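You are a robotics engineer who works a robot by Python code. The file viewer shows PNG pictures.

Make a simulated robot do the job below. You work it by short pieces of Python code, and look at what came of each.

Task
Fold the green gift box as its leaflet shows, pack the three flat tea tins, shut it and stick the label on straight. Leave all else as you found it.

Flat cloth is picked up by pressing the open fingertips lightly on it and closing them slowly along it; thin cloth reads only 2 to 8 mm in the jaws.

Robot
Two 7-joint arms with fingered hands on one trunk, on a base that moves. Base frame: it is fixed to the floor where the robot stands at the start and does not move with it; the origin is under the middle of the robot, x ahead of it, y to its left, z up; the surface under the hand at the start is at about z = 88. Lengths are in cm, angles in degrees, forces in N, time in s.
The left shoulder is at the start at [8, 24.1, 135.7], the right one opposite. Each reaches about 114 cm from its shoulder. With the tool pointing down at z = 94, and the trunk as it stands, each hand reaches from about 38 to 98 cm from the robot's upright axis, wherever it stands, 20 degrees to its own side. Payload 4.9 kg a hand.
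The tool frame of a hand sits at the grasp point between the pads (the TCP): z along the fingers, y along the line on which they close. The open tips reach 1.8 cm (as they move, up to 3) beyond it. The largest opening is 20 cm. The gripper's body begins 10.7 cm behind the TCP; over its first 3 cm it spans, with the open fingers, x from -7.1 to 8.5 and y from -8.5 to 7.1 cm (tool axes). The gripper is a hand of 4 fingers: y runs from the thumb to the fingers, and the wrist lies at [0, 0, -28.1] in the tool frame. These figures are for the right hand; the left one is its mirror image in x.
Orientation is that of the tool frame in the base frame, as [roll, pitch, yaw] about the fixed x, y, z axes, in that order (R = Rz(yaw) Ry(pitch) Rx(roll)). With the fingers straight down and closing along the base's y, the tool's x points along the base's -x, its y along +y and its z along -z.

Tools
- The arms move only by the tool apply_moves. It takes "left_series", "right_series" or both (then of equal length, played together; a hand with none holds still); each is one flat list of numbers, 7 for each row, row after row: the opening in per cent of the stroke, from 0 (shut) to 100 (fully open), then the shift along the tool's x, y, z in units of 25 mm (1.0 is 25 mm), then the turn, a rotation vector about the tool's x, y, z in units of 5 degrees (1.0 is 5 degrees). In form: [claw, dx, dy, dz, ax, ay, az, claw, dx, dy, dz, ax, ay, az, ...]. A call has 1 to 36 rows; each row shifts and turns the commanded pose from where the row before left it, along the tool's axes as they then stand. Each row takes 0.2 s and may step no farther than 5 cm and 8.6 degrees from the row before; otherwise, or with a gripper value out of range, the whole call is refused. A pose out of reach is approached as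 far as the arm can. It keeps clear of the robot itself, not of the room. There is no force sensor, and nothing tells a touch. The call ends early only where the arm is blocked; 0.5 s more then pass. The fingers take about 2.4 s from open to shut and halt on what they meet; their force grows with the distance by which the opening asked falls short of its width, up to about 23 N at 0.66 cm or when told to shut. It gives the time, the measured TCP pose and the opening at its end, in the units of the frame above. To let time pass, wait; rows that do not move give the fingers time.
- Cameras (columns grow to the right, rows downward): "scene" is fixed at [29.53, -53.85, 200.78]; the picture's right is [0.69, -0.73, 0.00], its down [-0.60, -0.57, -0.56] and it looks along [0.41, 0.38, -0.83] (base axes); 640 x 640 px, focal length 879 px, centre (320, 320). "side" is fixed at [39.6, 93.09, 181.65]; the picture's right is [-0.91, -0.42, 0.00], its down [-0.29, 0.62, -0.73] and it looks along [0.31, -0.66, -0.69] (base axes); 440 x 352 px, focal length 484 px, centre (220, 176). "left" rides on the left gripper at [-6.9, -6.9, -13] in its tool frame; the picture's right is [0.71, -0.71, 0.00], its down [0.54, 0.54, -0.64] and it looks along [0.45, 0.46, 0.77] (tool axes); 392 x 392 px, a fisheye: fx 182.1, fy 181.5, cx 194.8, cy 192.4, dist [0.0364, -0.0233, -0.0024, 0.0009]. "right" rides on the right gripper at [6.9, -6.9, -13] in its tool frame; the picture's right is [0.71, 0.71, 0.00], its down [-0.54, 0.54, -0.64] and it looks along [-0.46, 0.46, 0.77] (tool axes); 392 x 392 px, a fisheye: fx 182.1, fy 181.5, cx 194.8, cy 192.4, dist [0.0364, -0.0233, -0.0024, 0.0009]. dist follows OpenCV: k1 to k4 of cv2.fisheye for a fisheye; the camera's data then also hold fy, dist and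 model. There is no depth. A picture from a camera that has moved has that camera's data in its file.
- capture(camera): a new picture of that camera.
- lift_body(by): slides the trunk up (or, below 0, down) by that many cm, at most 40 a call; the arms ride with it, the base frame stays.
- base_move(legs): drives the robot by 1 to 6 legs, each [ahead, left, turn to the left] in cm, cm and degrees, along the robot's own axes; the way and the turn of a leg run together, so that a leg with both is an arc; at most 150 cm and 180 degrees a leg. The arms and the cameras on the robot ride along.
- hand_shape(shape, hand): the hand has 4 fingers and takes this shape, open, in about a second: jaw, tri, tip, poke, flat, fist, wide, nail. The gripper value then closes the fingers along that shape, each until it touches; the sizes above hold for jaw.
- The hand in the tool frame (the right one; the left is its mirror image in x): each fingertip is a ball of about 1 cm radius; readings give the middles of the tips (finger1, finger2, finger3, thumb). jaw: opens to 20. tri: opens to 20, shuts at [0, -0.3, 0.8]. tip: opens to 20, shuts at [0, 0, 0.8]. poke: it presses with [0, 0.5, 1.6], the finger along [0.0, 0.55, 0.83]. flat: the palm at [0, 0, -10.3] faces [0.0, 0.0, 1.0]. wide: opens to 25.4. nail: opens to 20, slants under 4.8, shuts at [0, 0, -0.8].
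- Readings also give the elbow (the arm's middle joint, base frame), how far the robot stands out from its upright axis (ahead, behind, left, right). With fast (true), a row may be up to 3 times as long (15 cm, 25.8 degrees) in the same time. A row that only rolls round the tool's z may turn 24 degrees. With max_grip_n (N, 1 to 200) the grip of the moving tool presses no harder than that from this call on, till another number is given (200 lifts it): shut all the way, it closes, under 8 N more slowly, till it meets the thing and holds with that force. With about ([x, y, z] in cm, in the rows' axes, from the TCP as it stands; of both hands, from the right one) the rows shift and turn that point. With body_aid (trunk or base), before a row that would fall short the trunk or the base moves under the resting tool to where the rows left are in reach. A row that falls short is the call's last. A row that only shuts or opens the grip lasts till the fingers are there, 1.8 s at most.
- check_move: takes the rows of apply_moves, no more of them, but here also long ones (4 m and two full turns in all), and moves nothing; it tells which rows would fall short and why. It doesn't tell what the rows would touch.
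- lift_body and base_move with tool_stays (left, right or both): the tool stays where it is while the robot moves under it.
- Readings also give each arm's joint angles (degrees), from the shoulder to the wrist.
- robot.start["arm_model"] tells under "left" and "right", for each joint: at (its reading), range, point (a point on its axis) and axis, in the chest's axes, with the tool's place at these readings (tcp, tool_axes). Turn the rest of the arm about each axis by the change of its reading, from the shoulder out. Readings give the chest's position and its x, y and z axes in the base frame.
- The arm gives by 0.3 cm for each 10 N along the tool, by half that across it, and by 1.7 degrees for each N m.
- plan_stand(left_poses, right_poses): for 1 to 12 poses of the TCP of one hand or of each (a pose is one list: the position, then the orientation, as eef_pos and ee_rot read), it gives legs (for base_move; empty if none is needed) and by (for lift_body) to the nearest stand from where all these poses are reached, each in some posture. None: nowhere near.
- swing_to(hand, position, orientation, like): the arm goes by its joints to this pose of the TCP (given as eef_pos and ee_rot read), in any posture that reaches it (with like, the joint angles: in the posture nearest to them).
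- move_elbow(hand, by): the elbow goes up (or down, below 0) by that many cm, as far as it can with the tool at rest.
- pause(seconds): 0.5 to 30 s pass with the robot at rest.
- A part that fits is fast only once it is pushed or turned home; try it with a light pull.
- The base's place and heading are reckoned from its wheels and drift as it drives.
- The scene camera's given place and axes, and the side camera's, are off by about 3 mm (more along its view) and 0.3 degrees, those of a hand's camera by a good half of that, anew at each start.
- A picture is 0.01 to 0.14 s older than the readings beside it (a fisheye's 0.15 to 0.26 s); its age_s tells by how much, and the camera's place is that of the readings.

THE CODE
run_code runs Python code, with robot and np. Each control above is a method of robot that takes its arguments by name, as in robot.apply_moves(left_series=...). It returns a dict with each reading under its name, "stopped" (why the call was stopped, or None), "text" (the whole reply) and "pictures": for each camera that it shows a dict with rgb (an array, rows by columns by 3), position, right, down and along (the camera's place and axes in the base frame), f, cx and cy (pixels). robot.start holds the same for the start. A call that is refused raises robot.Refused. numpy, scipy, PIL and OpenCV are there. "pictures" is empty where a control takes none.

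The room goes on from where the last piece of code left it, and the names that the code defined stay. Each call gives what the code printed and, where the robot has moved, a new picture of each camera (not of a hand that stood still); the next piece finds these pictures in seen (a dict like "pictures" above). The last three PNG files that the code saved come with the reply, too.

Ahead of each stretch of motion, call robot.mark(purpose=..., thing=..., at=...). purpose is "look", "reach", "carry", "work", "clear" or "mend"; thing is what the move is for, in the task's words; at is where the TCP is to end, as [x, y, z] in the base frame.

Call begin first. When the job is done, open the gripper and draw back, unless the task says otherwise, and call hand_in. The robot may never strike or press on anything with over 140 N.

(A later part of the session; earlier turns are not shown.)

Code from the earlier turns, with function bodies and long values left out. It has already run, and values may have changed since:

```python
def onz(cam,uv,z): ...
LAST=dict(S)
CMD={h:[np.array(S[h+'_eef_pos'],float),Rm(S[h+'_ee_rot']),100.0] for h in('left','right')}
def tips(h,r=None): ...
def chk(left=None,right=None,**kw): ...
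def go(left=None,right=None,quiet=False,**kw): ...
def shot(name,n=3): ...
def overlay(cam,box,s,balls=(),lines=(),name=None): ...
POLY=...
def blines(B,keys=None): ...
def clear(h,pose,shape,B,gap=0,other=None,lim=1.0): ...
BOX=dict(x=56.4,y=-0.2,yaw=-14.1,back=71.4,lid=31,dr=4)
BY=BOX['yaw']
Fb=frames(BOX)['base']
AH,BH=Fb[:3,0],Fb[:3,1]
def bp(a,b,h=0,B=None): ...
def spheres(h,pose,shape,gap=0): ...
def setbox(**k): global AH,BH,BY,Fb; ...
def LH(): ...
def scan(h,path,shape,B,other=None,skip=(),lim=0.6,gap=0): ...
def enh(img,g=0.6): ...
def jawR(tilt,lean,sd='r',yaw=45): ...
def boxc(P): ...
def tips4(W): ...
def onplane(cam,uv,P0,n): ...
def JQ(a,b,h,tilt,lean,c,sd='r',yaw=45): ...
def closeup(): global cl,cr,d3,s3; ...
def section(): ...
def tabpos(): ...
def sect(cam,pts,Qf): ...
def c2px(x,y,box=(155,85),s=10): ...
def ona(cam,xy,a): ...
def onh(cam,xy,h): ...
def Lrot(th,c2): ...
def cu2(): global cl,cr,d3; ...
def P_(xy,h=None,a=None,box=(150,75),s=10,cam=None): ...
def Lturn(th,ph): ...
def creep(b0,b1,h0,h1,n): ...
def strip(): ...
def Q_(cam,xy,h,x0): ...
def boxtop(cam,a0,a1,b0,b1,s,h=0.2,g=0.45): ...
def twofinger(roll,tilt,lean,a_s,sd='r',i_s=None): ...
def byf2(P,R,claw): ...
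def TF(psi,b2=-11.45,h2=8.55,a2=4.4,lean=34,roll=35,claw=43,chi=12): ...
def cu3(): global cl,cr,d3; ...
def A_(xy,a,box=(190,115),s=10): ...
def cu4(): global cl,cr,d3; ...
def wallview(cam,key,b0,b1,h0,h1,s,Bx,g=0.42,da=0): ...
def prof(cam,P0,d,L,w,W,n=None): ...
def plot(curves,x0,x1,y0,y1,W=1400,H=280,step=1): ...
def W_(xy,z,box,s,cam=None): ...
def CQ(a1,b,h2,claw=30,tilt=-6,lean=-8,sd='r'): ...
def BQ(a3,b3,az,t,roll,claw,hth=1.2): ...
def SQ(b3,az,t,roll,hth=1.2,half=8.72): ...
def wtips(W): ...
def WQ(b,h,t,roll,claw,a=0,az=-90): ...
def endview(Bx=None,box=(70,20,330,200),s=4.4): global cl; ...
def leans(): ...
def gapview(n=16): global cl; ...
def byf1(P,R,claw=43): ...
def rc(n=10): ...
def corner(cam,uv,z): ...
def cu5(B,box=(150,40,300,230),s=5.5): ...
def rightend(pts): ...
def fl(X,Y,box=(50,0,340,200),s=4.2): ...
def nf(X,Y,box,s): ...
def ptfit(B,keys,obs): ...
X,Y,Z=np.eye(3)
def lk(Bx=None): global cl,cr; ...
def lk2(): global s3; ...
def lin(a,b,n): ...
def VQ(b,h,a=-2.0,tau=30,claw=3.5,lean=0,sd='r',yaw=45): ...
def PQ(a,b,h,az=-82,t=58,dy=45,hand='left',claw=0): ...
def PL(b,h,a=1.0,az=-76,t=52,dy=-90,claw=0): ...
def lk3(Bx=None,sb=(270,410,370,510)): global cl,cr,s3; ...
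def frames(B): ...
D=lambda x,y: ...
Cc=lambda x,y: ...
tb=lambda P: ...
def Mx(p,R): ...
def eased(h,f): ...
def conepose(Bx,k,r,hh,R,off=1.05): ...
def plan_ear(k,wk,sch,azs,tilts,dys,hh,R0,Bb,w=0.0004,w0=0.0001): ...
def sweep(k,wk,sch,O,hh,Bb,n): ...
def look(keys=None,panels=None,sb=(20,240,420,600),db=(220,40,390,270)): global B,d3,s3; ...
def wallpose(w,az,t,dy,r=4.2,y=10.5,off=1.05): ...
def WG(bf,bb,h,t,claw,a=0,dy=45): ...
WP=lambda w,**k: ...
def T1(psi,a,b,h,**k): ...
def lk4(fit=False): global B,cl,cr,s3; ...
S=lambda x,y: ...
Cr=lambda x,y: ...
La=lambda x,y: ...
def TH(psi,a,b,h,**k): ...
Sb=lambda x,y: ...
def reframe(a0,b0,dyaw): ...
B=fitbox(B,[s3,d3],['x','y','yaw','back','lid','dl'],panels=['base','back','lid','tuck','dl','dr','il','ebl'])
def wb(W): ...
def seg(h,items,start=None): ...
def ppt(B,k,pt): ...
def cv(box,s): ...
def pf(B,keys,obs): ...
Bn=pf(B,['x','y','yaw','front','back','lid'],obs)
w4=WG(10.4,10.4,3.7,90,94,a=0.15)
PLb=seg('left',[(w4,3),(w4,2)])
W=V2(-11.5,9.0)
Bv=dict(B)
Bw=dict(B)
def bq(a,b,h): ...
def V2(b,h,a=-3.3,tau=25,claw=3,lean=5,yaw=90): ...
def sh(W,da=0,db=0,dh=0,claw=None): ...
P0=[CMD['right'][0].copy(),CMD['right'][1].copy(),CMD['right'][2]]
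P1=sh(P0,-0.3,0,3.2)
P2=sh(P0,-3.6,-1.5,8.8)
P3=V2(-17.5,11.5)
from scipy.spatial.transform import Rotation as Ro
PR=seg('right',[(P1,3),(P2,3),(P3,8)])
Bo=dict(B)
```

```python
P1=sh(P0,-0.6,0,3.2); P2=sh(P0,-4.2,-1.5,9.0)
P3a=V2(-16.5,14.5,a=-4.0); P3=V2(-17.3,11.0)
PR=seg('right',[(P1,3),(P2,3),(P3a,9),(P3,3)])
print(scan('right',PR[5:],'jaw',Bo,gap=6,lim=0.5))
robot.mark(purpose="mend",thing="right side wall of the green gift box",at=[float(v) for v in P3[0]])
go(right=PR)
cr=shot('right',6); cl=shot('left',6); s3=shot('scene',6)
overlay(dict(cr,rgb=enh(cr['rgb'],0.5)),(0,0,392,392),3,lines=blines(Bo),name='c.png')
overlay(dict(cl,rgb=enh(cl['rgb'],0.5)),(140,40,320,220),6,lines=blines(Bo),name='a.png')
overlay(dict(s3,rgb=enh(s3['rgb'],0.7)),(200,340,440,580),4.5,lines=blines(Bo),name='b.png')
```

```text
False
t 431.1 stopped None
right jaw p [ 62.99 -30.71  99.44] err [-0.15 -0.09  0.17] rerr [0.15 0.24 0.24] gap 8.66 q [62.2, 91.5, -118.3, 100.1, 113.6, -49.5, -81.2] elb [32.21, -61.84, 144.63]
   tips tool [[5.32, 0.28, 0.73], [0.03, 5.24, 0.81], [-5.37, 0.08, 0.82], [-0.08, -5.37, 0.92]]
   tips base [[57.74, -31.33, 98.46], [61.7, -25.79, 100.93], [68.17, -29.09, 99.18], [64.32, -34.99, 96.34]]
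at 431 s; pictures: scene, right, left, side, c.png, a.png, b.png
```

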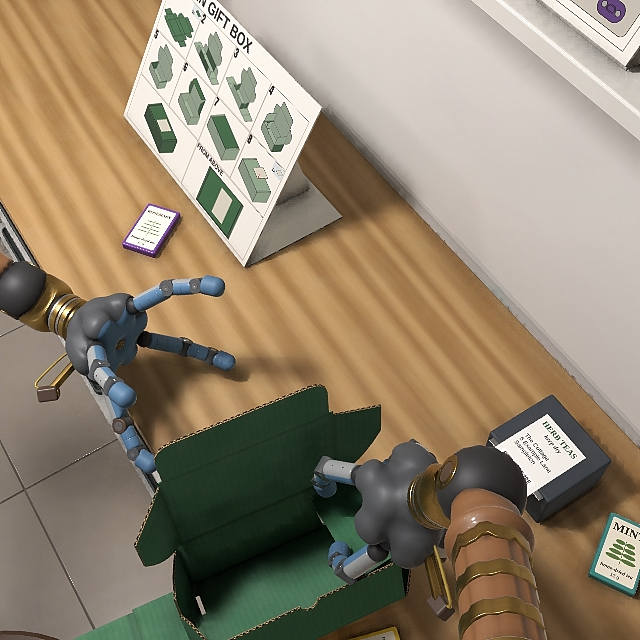

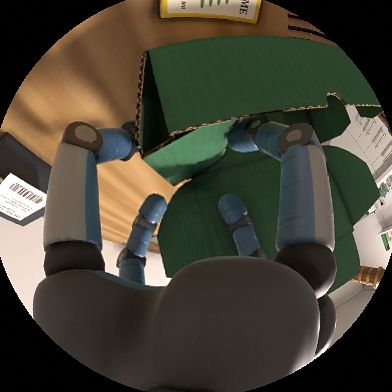

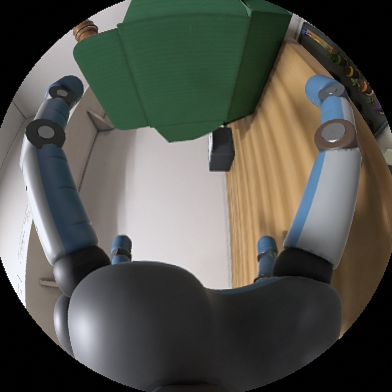

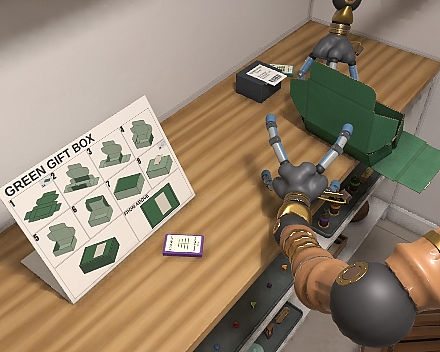

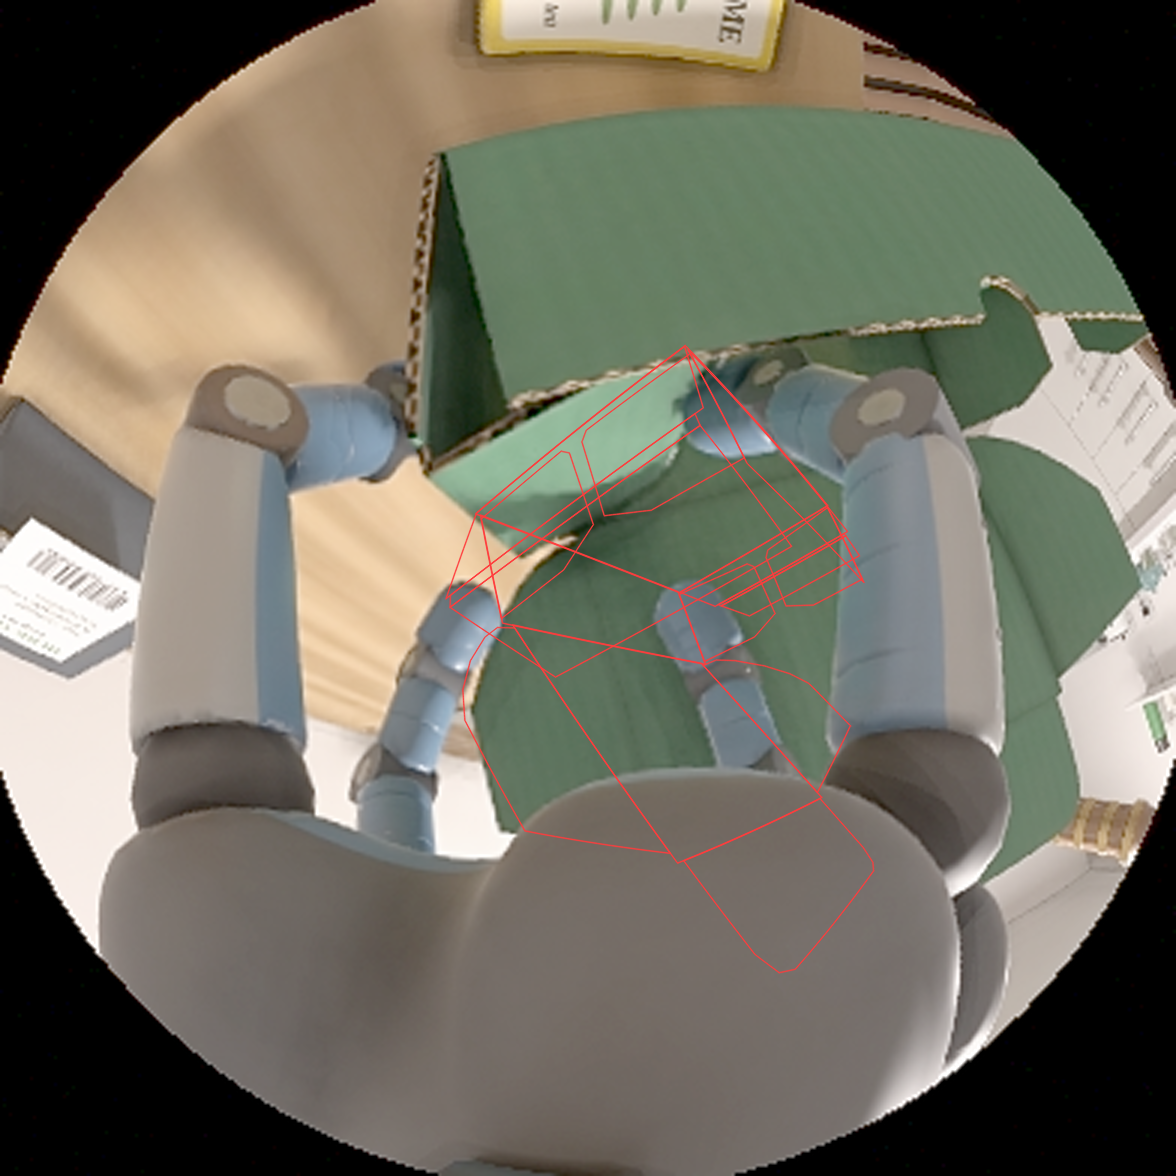

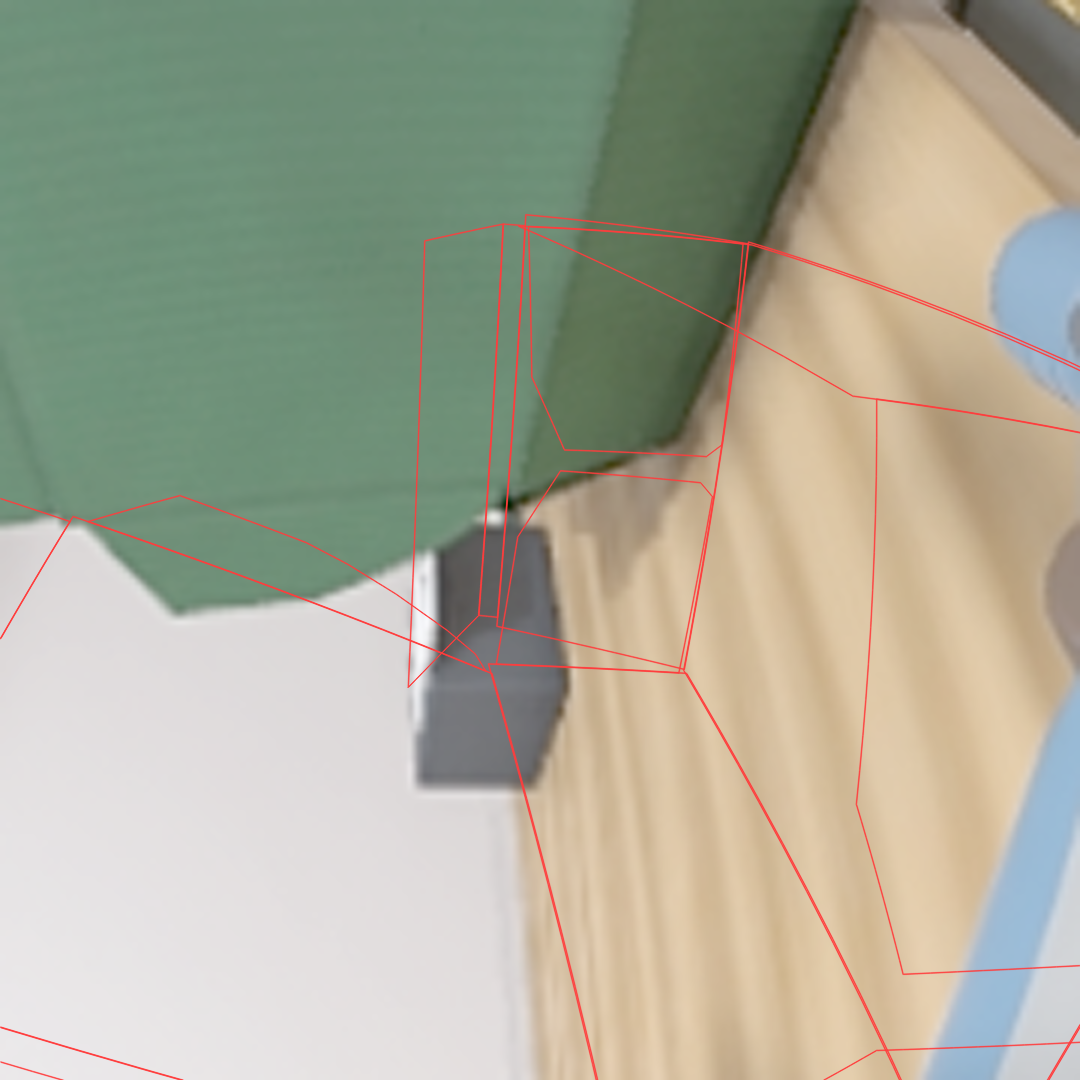

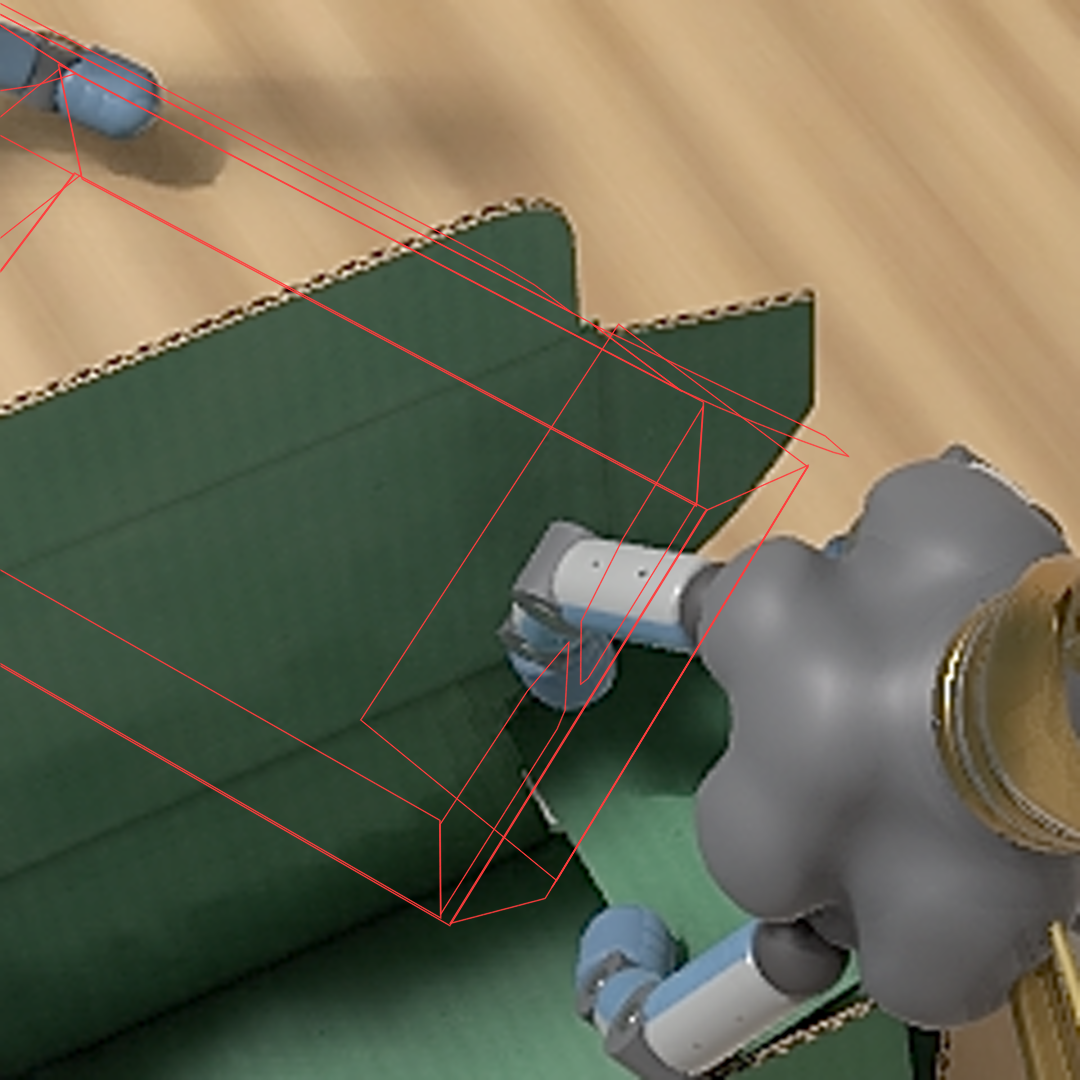

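```python
print(LAST['text'][:1500])
s3=shot('scene',6); d3=shot('side',6); cl=shot('left',6); cr=shot('right',6)
overlay(dict(s3,rgb=enh(s3['rgb'],0.7)),(60,340,520,640),2.6,lines=[],name='a.png')
overlay(dict(d3,rgb=enh(d3['rgb'],0.7)),(250,10,440,220),5.5,lines=[],name='b.png')
overlay(dict(cl,rgb=enh(cl['rgb'],0.6)),(50,0,390,200),3.4,lines=[],name='c.png')
```

```text
time_s: 431.1
left_eef_pos: [60.02, -1.86, 101.04]
left_ee_rot: [90.5, 45.1, 12.9]
left_finger_gap: 23.75
left_shape: wide
left_fingertips: [[-12.89, 0.03, -0.45], [-0.01, 12.93, -0.4], [12.93, -0.04, -0.47], [0.0, -12.9, -0.52]]
left_joint angles: [51.4, 67.8, -130.7, 96.5, 33.5, 36.1, 64.8]
left_elbow: [35.64, 53.67, 126.23]
right_eef_pos: [62.99, -30.71, 99.44]
right_ee_rot: [154.8, 4.8, -167.1]
right_finger_gap: 8.66
right_shape: jaw
right_fingertips: [[5.32, 0.28, 0.73], [0.03, 5.24, 0.81], [-5.37, 0.08, 0.82], [-0.08, -5.37, 0.92]]
right_joint angles: [62.2, 91.5, -118.3, 100.1, 113.6, -49.5, -81.2]
right_elbow: [32.21, -61.84, 144.63]
right joints allow a turn about the tool's z of: [280.0, -90.0]
trunk travel left (down, up): [-47.5, 36.5]
robot x, y, heading: [0.25, -0.18, -0.2]
stands out: [72.8, 30.0, 62.2, 70.8]
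chest position: [0.68, -0.12, 145.58]
chest axes: [[1.0, -0.0001, -0.0044], [0.0001, 1.0, 0.0008], [0.0044, -0.0008, 1.0]]
at 431 s; pictures: a.png, b.png, c.png
```

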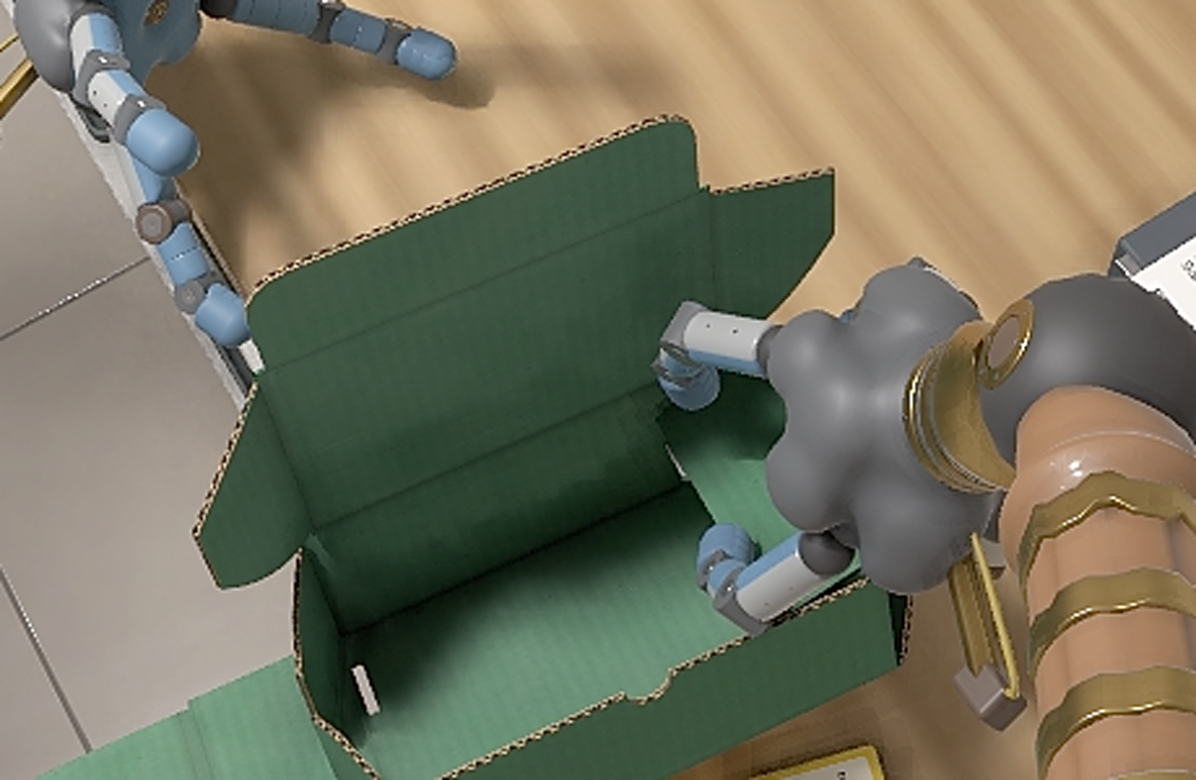

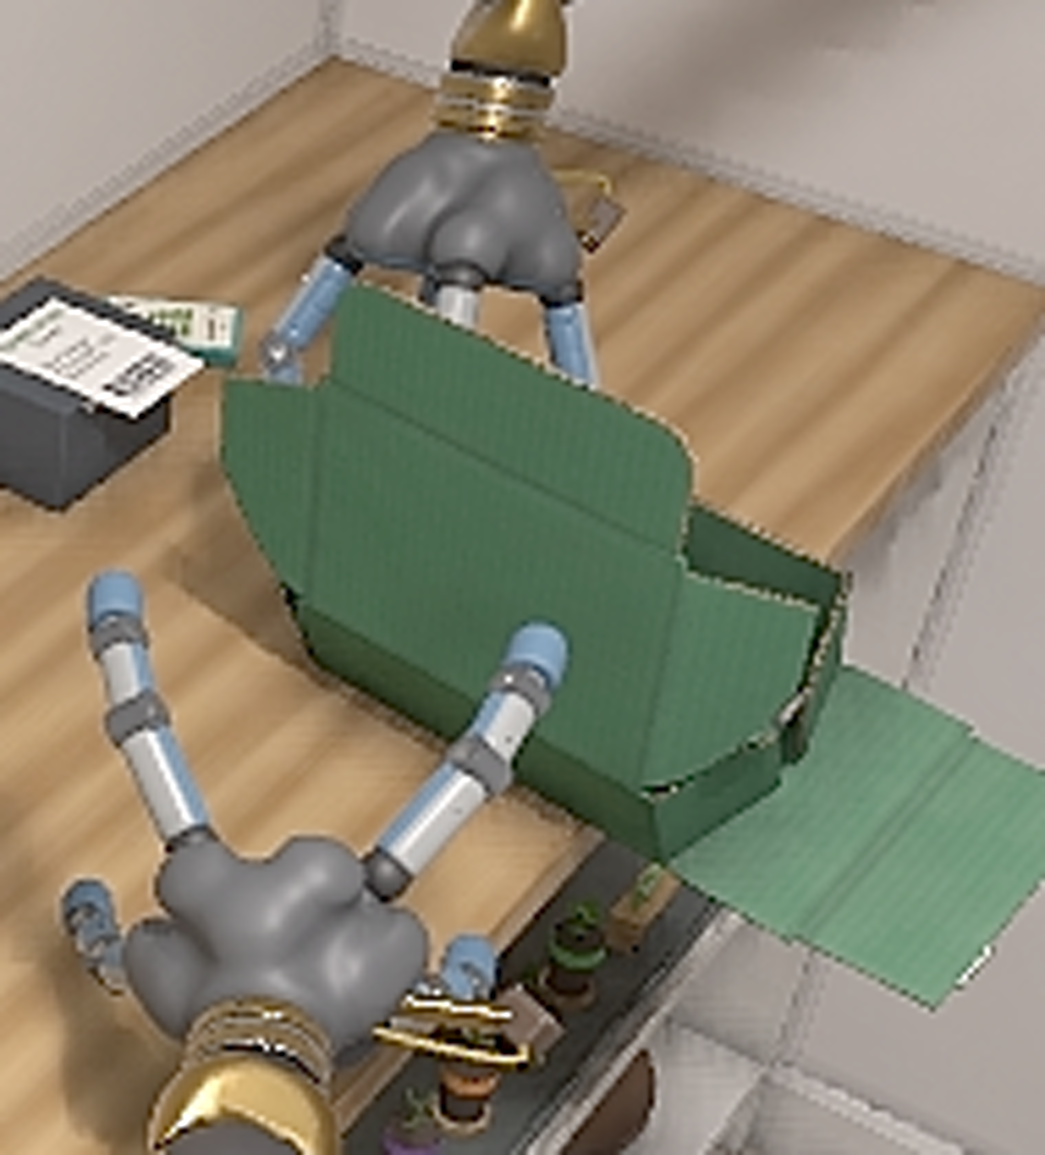

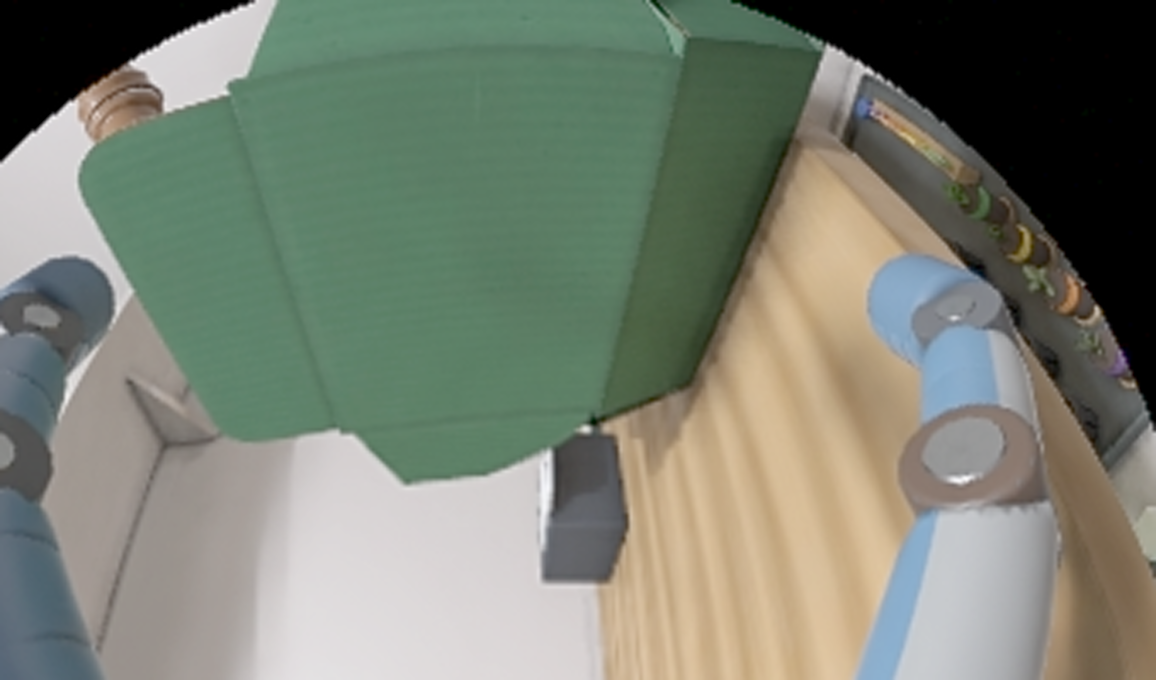

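```python
S_=cv((60,340),2.6); D_=cv((250,10),5.5); L_=cv((50,0),3.4)
obs=[(s3,'lid',(15.07,10.8),S_(263,373)),(s3,'lid',(15.07,-10.8),S_(703,188)),(s3,'back',(0,11.55),S_(343,635)),(s3,'back',(7.33,11.55),S_(303,540)),
(s3,'front',(0,11.55),S_(898,662)),(s3,'dr',(6.4,12.05),S_(833,170)),(s3,'dr',(6.4,6.9),S_(833,232)),(s3,'sl',(7.28,-7.68),S_(188,700)),
(d3,'back',(0,-11.55),D_(318,665)),(d3,'back',(0,11.55),D_(664,862)),(d3,'back',(7.33,11.55),D_(648,797)),(d3,'il',(7.08,-7.1),D_(936,1010)),(d3,'sl',(7.28,-7.68),D_(795,942)),(d3,'sl',(7.28,7.68),D_(975,727)),
(d3,'front',(7.35,-11.55),D_(848,575)),(d3,'lid',(15.07,-10.8),D_(322,383)),(d3,'lid',(15.07,10.8),D_(680,558)),
(cl,'back',(0,-11.55),L_(692,383)),(cl,'back',(0,11.55),L_(822,45)),(cl,'back',(7.33,11.55),L_(688,38)),(cl,'lid',(15.07,10.8),L_(232,88)),(cl,'lid',(15.07,-10.8),L_(338,430))]
B0=dict(B); B0.update(x=52,y=-25,yaw=62,front=80,back=80,ra=0,rb=0,dz=0)
Bn=pf(B0,['x','y','yaw','front','back','lid','dr','sl','ra','rb','dz'],obs)
F=frames(Bn)
for p in POLY['base']:
    q=(F['base']@np.array([p[0],p[1],0,1]))[:3]; print(p,q.round(2),'edge margin',round(q[0]-(53.05+0.226*q[1]),1))
print(CMD['right'][2],CMD['left'][2])
overlay(dict(s3,rgb=enh(s3['rgb'],0.7)),(60,340,520,640),2.6,lines=blines(Bn),name='a.png')
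overlay(dict(d3,rgb=enh(d3['rgb'],0.7)),(250,10,440,220),5.5,lines=blines(Bn),name='b.png')
overlay(dict(cr,rgb=enh(cr['rgb'],0.5)),(0,0,392,392),3,lines=blines(Bn),name='c.png')
```

```text
{'x': 51.75, 'y': -29.74, 'yaw': 68.14, 'front': 87.06, 'back': 87.9, 'lid': 19.22, 'dr': -0.02, 'sl': 1.96, 'ra': -0.03, 'rb': 23.67, 'dz': -0.11} [[-2.4, -0.3], [3.9, -1.6], [-1.2, 1.4], [-1.1, -1.7], [-0.2, 0.2], [2.2, -0.4], [1.8, -1.1], [1.2, 0.5], [0.1, 0.2], [-0.2, 0.8], [1.2, 0.2], [-0.1, -0.5], [-1.0, -0.8], [-1.0, -0.7], [-0.2, -0.1], [-0.0, -1.5], [1.5, 0.5], [1.3, -1.1], [1.2, 1.2], [-0.0, -1.9], [-0.2, -3.9], [1.7, -0.3]]
(-7.74, -11.9) [ 60.41 -40.1   94.22] edge margin 16.4
(7.74, -11.9) [ 65.69 -26.95  88.  ] edge margin 18.7
(7.74, 11.9) [ 43.6  -18.09  87.99] edge margin -5.4
(-7.74, 11.9) [ 38.32 -31.24  94.21] edge margin -7.7
3 94
at 431 s; pictures: a.png, b.png, c.png
```

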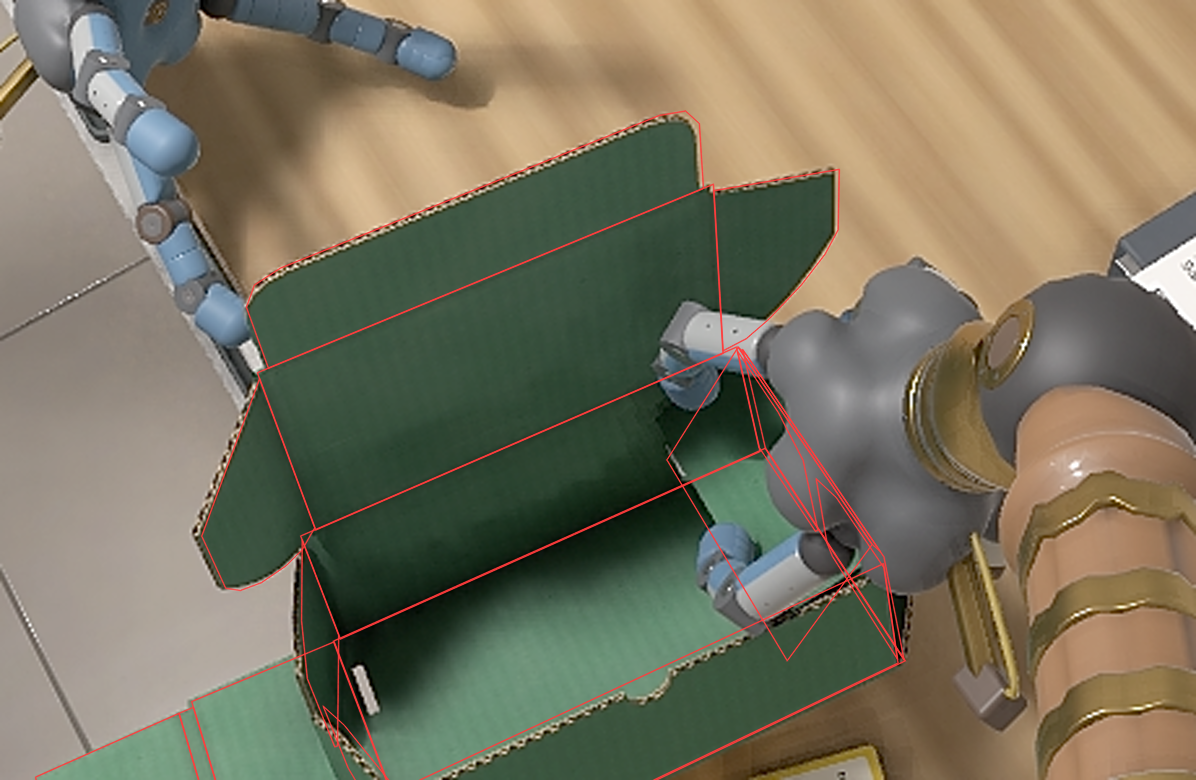

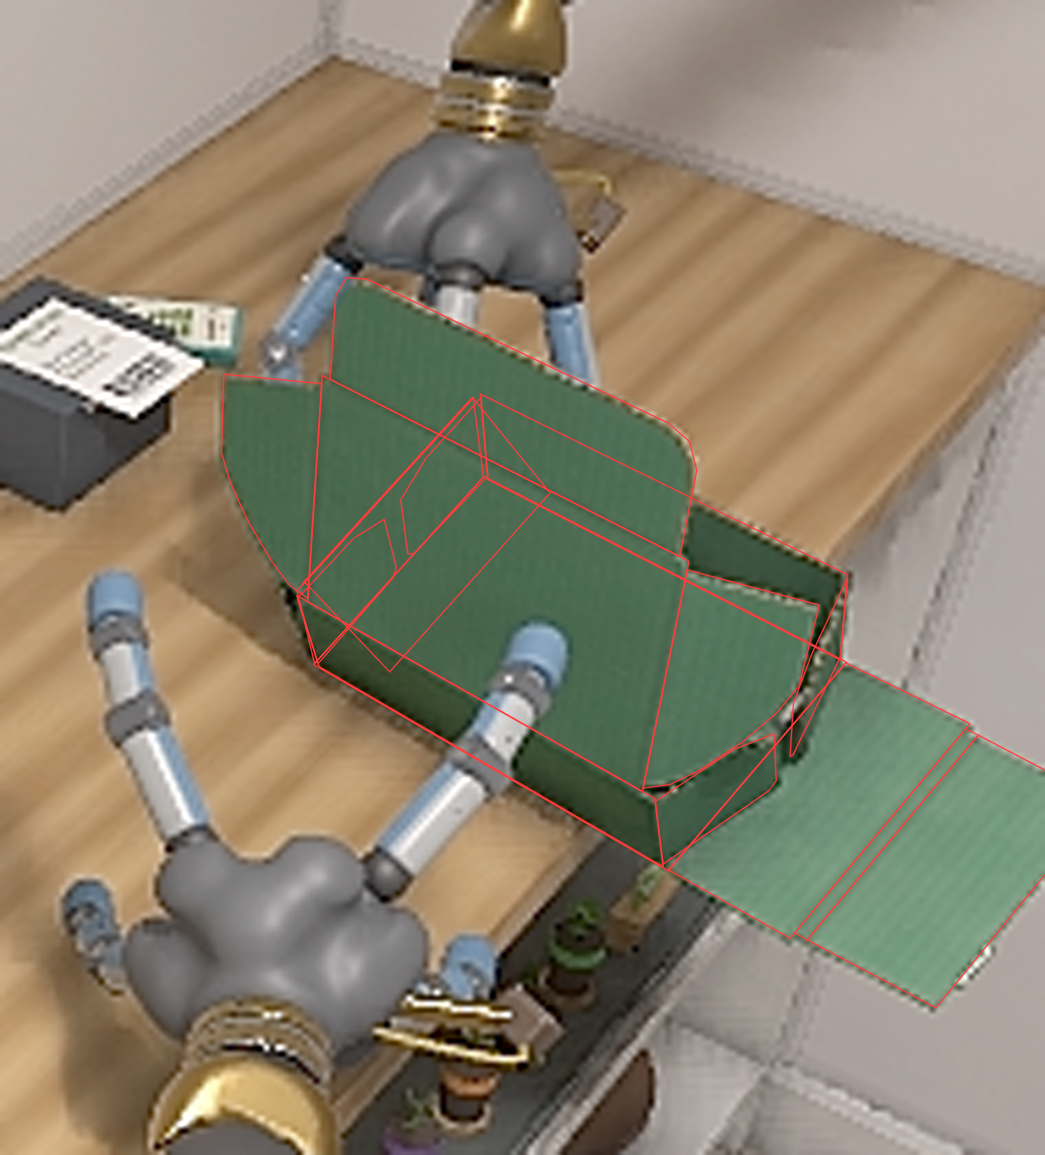

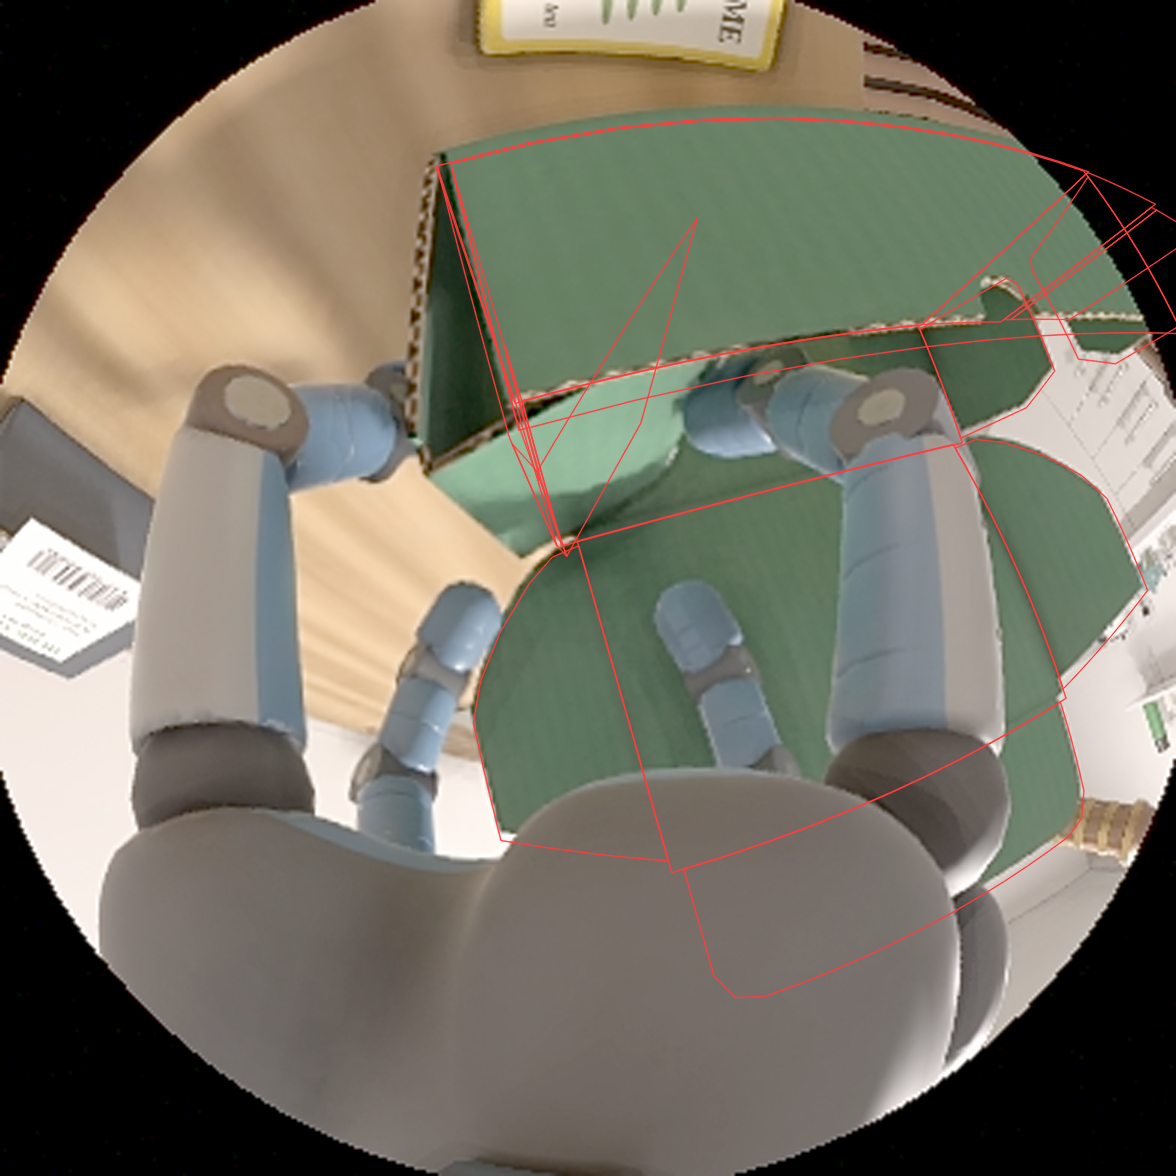

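```python
R_=cv((0,0),3)
Bm=pf(Bn,['sr'],[(cr,'sr',(7.28,-7.68),R_(410,438))])
Bm=pf(dict(Bm,pr=25,ir=110),['pr','ir'],[(cr,'ir',(0,-7.3),R_(428,470)),(cr,'ir',(0,7.3),R_(520,555)),(s3,'ir',(7.08,7.1),S_(657,420))])
Tb=frames(Bm)['base']
def T4(W):
    M=np.eye(4); M[:3,:3]=W[1]; M[:3,3]=W[0]; return M
Trel=np.linalg.inv(Tb)@T4(CMD['right'])
print('tips in box',[(np.linalg.inv(Tb)@np.r_[p,1])[:3].round(1).tolist() for p in tips('right')])
def Bmid(sx,sy,st,tx=63.3,ty=-12.0,tyaw=14.0):
    yaw=Bm['yaw']+(tyaw-Bm['yaw'])*sy; rb=Bm['rb']*(1-st)
    Bx=dict(Bm,x=0,y=0,yaw=yaw,rb=rb,ra=0,dz=0)
    c=(frames(Bx)['base']@np.array([7.74,-11.9,0,1]))[:3]
    c1=(frames(dict(Bm,x=tx,y=ty,yaw=tyaw,rb=0,ra=0,dz=0))['base']@np.array([7.74,-11.9,0,1]))[:3]
    c0=(Tb@np.array([7.74,-11.9,0,1]))[:3]
    t=c0+(c1-c0)*sx
    Bx.update(x=t[0]-c[0],y=t[1]-c[1],dz=t[2]-c[2])
    return Bx
N=16; PRb=[];Bs=[]
ss=lambda x:(lambda x:x*x*(3-2*x))(np.clip(x,0,1))
for i in range(1,N+1):
    s=i/N; Bx=Bmid(ss(s*1.35),ss(s),ss(s*1.5)); Bs.append(Bx)
    M=frames(Bx)['base']@Trel; PRb.append([M[:3,3].copy(),M[:3,:3].copy(),3])
    fe=[(frames(Bx)['base']@np.array([-7.74,b,0,1]))[:3].round(1).tolist() for b in (-11.9,0,11.9)]
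    print(i,M[:3,3].round(1),round(Bx['yaw']),round(Bx['rb']),fe)
print(onz(s3,S_(878,745),89.5),onz(s3,S_(750,775),89.5))
print([onz(cr,R_(u,v),89.3).round(1) for u,v in ((480,55),(775,70))])
print(chk(right=PRb))
```

```text
{'sr': 76.3} [[0.1, 5.9]]
{'pr': 30.22, 'ir': 90.32} [[2.0, 7.3], [1.2, 3.0], [0.6, -0.4]]
tips in box [[-2.9, -6.2, 6.8], [2.2, -7.8, 11.7], [2.3, -15.0, 9.8], [-2.9, -13.6, 4.4]]
1 [ 63.2 -30.6  99.2] 68 23 [[60.4, -40.0, 94.1], [49.4, -35.5, 94.1], [38.4, -30.9, 94.1]]
2 [ 63.4 -30.5  99.1] 66 21 [[60.4, -39.7, 93.7], [49.5, -34.8, 93.7], [38.7, -29.9, 93.7]]
3 [ 63.7 -30.3  98.9] 63 19 [[60.4, -39.2, 93.1], [49.7, -33.8, 93.1], [39.1, -28.4, 93.1]]
4 [ 64.  -30.   98.6] 60 16 [[60.3, -38.4, 92.3], [50.0, -32.4, 92.3], [39.8, -26.4, 92.3]]
5 [ 64.3 -29.6  98.3] 56 13 [[60.2, -37.4, 91.5], [50.4, -30.6, 91.5], [40.6, -23.9, 91.5]]
6 [ 64.6 -29.   97.9] 51 10 [[60.2, -36.1, 90.6], [50.9, -28.6, 90.6], [41.7, -21.1, 90.6]]
7 [ 64.8 -28.3  97.5] 46 6 [[60.1, -34.7, 89.8], [51.5, -26.4, 89.8], [42.9, -18.2, 89.8]]
8 [ 65.1 -27.4  97.2] 41 4 [[60.1, -33.1, 89.1], [52.2, -24.2, 89.1], [44.4, -15.2, 89.1]]
9 [ 65.2 -26.5  96.9] 36 2 [[60.0, -31.5, 88.5], [53.0, -21.9, 88.5], [46.0, -12.3, 88.5]]
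10 [ 65.4 -25.5  96.7] 31 0 [[59.9, -30.0, 88.2], [53.8, -19.8, 88.2], [47.6, -9.7, 88.2]]
11 [ 65.5 -24.7  96.7] 27 0 [[59.7, -28.7, 88.1], [54.4, -18.0, 88.1], [49.1, -7.4, 88.1]]
12 [ 65.4 -24.   96.7] 22 0 [[59.4, -27.6, 88.1], [54.8, -16.6, 88.1], [50.3, -5.6, 88.1]]
13 [ 65.3 -23.5  96.7] 19 0 [[59.1, -26.7, 88.1], [55.2, -15.5, 88.1], [51.3, -4.2, 88.1]]
14 [ 65.2 -23.1  96.7] 16 0 [[58.8, -26.0, 88.1], [55.5, -14.6, 88.1], [52.1, -3.2, 88.1]]
15 [ 65.2 -22.9  96.7] 15 0 [[58.7, -25.6, 88.1], [55.7, -14.1, 88.1], [52.7, -2.5, 88.1]]
16 [ 65.2 -22.8  96.7] 14 0 [[58.7, -25.4, 88.1], [55.8, -13.9, 88.1], [52.9, -2.3, 88.1]]
[ 57.83 -41.14  89.5 ] [ 52.63 -37.63  89.5 ]
[array([ 58. , -41.1,  89.3]), array([ 49.7, -36.2,  89.3])]
every row is in reach
right fingertips at the last pose, as now bent (base frame): [[62.1, -18.7, 94.9], [67.4, -18.9, 100.0], [69.1, -26.0, 98.0], [63.8, -25.8, 92.6]]
{'stopped': None, 'text': 'every row is in reach\nright fingertips at the last pose, as now bent (base frame): [[62.1, -18.7, 94.9], [67.4, -18.9, 100.0], [69.1, -26.0, 98.0], [63.8, -25.8, 92.6]]', 'every row is in reach': '', 'right fingertips at the last pose, as now bent (base frame)': [[62.1, -18.7, 94.9], [67.4, -18.9, 100.0], [69.1, -26.0, 98.0], [63.8, -25.8, 92.6]], 'pictures': {}}
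at 431 s; pictures: scene, side
```

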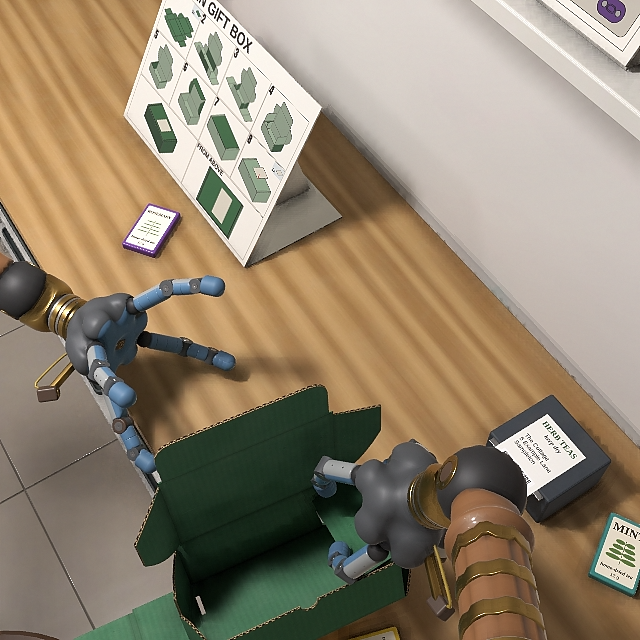

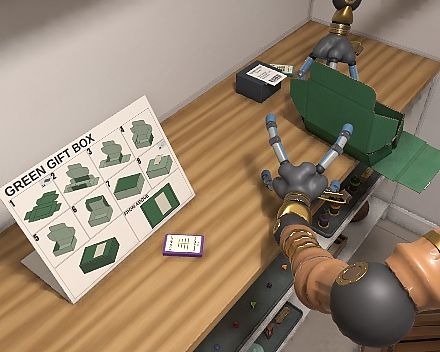

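```python
setbox(x=63.3,y=-12.0,yaw=14.0)
wl=WG(16.0,16.0,4.2,90,100)
PLc=seg('left',[(wl,6),(wl,10)])
print(wl[0]-CMD['left'][0])
bad=False
for i in range(16):
    s=clear('left',PLc[i],'wide',Bs[i],gap=25.4,lim=1.2)
    if s: print(i,s)
```

```text
[-0.52  4.3   1.04]
at 431 s; pictures: none, as the robot has not moved
```

```python
robot.mark(purpose="mend",thing="green gift box",at=[float(v) for v in PRb[-1][0]])
go(left=PLc,right=PRb)
B=dict(Bs[-1])
s3=shot('scene',6); d3=shot('side',6); cl=shot('left',6); cr=shot('right',6)
overlay(dict(s3,rgb=enh(s3['rgb'],0.7)),(40,260,410,560),3,lines=blines(B),name='a.png')
overlay(dict(cl,rgb=enh(cl['rgb'],0.5)),(60,40,340,290),4,lines=blines(B),name='b.png')
overlay(dict(cr,rgb=enh(cr['rgb'],0.5)),(0,0,392,392),3,lines=blines(B),name='c.png')
```

```text
t 435.6 stopped None
left wide p [ 59.62   2.58 102.12] err [-0.04 -0.04  0.23] rerr [ 0.14  0.03 -0.34] gap 25.34 q [55.7, 70.3, -132.5, 98.4, 32.8, 38.2, 65.4] elb [33.6, 56.51, 127.97]
   tips tool [[-13.76, -0.01, -0.89], [0.02, 13.8, -0.85], [13.86, 0.06, -0.92], [-0.01, -13.68, -1.2]]
   tips base [[49.95, 1.12, 111.84], [68.92, 5.69, 111.87], [68.96, 5.82, 92.36], [49.92, 1.48, 92.46]]
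right jaw p [ 65.02 -22.65  96.93] err [-0.16  0.11  0.26] rerr [-0.01 -0.09 -0.14] gap 8.6 q [85.6, 54.3, -115.4, 121.9, 29.4, -45.2, -0.2] elb [14.36, -58.92, 118.09]
   tips tool [[5.26, -0.06, 0.84], [0.03, 5.24, 0.81], [-5.37, 0.08, 0.82], [0.02, -5.27, 0.79]]
   tips base [[62.06, -18.82, 94.71], [67.37, -18.96, 99.93], [69.16, -25.97, 98.09], [63.69, -25.78, 92.83]]
at 436 s; pictures: scene, right, left, side, a.png, b.png, c.png
```

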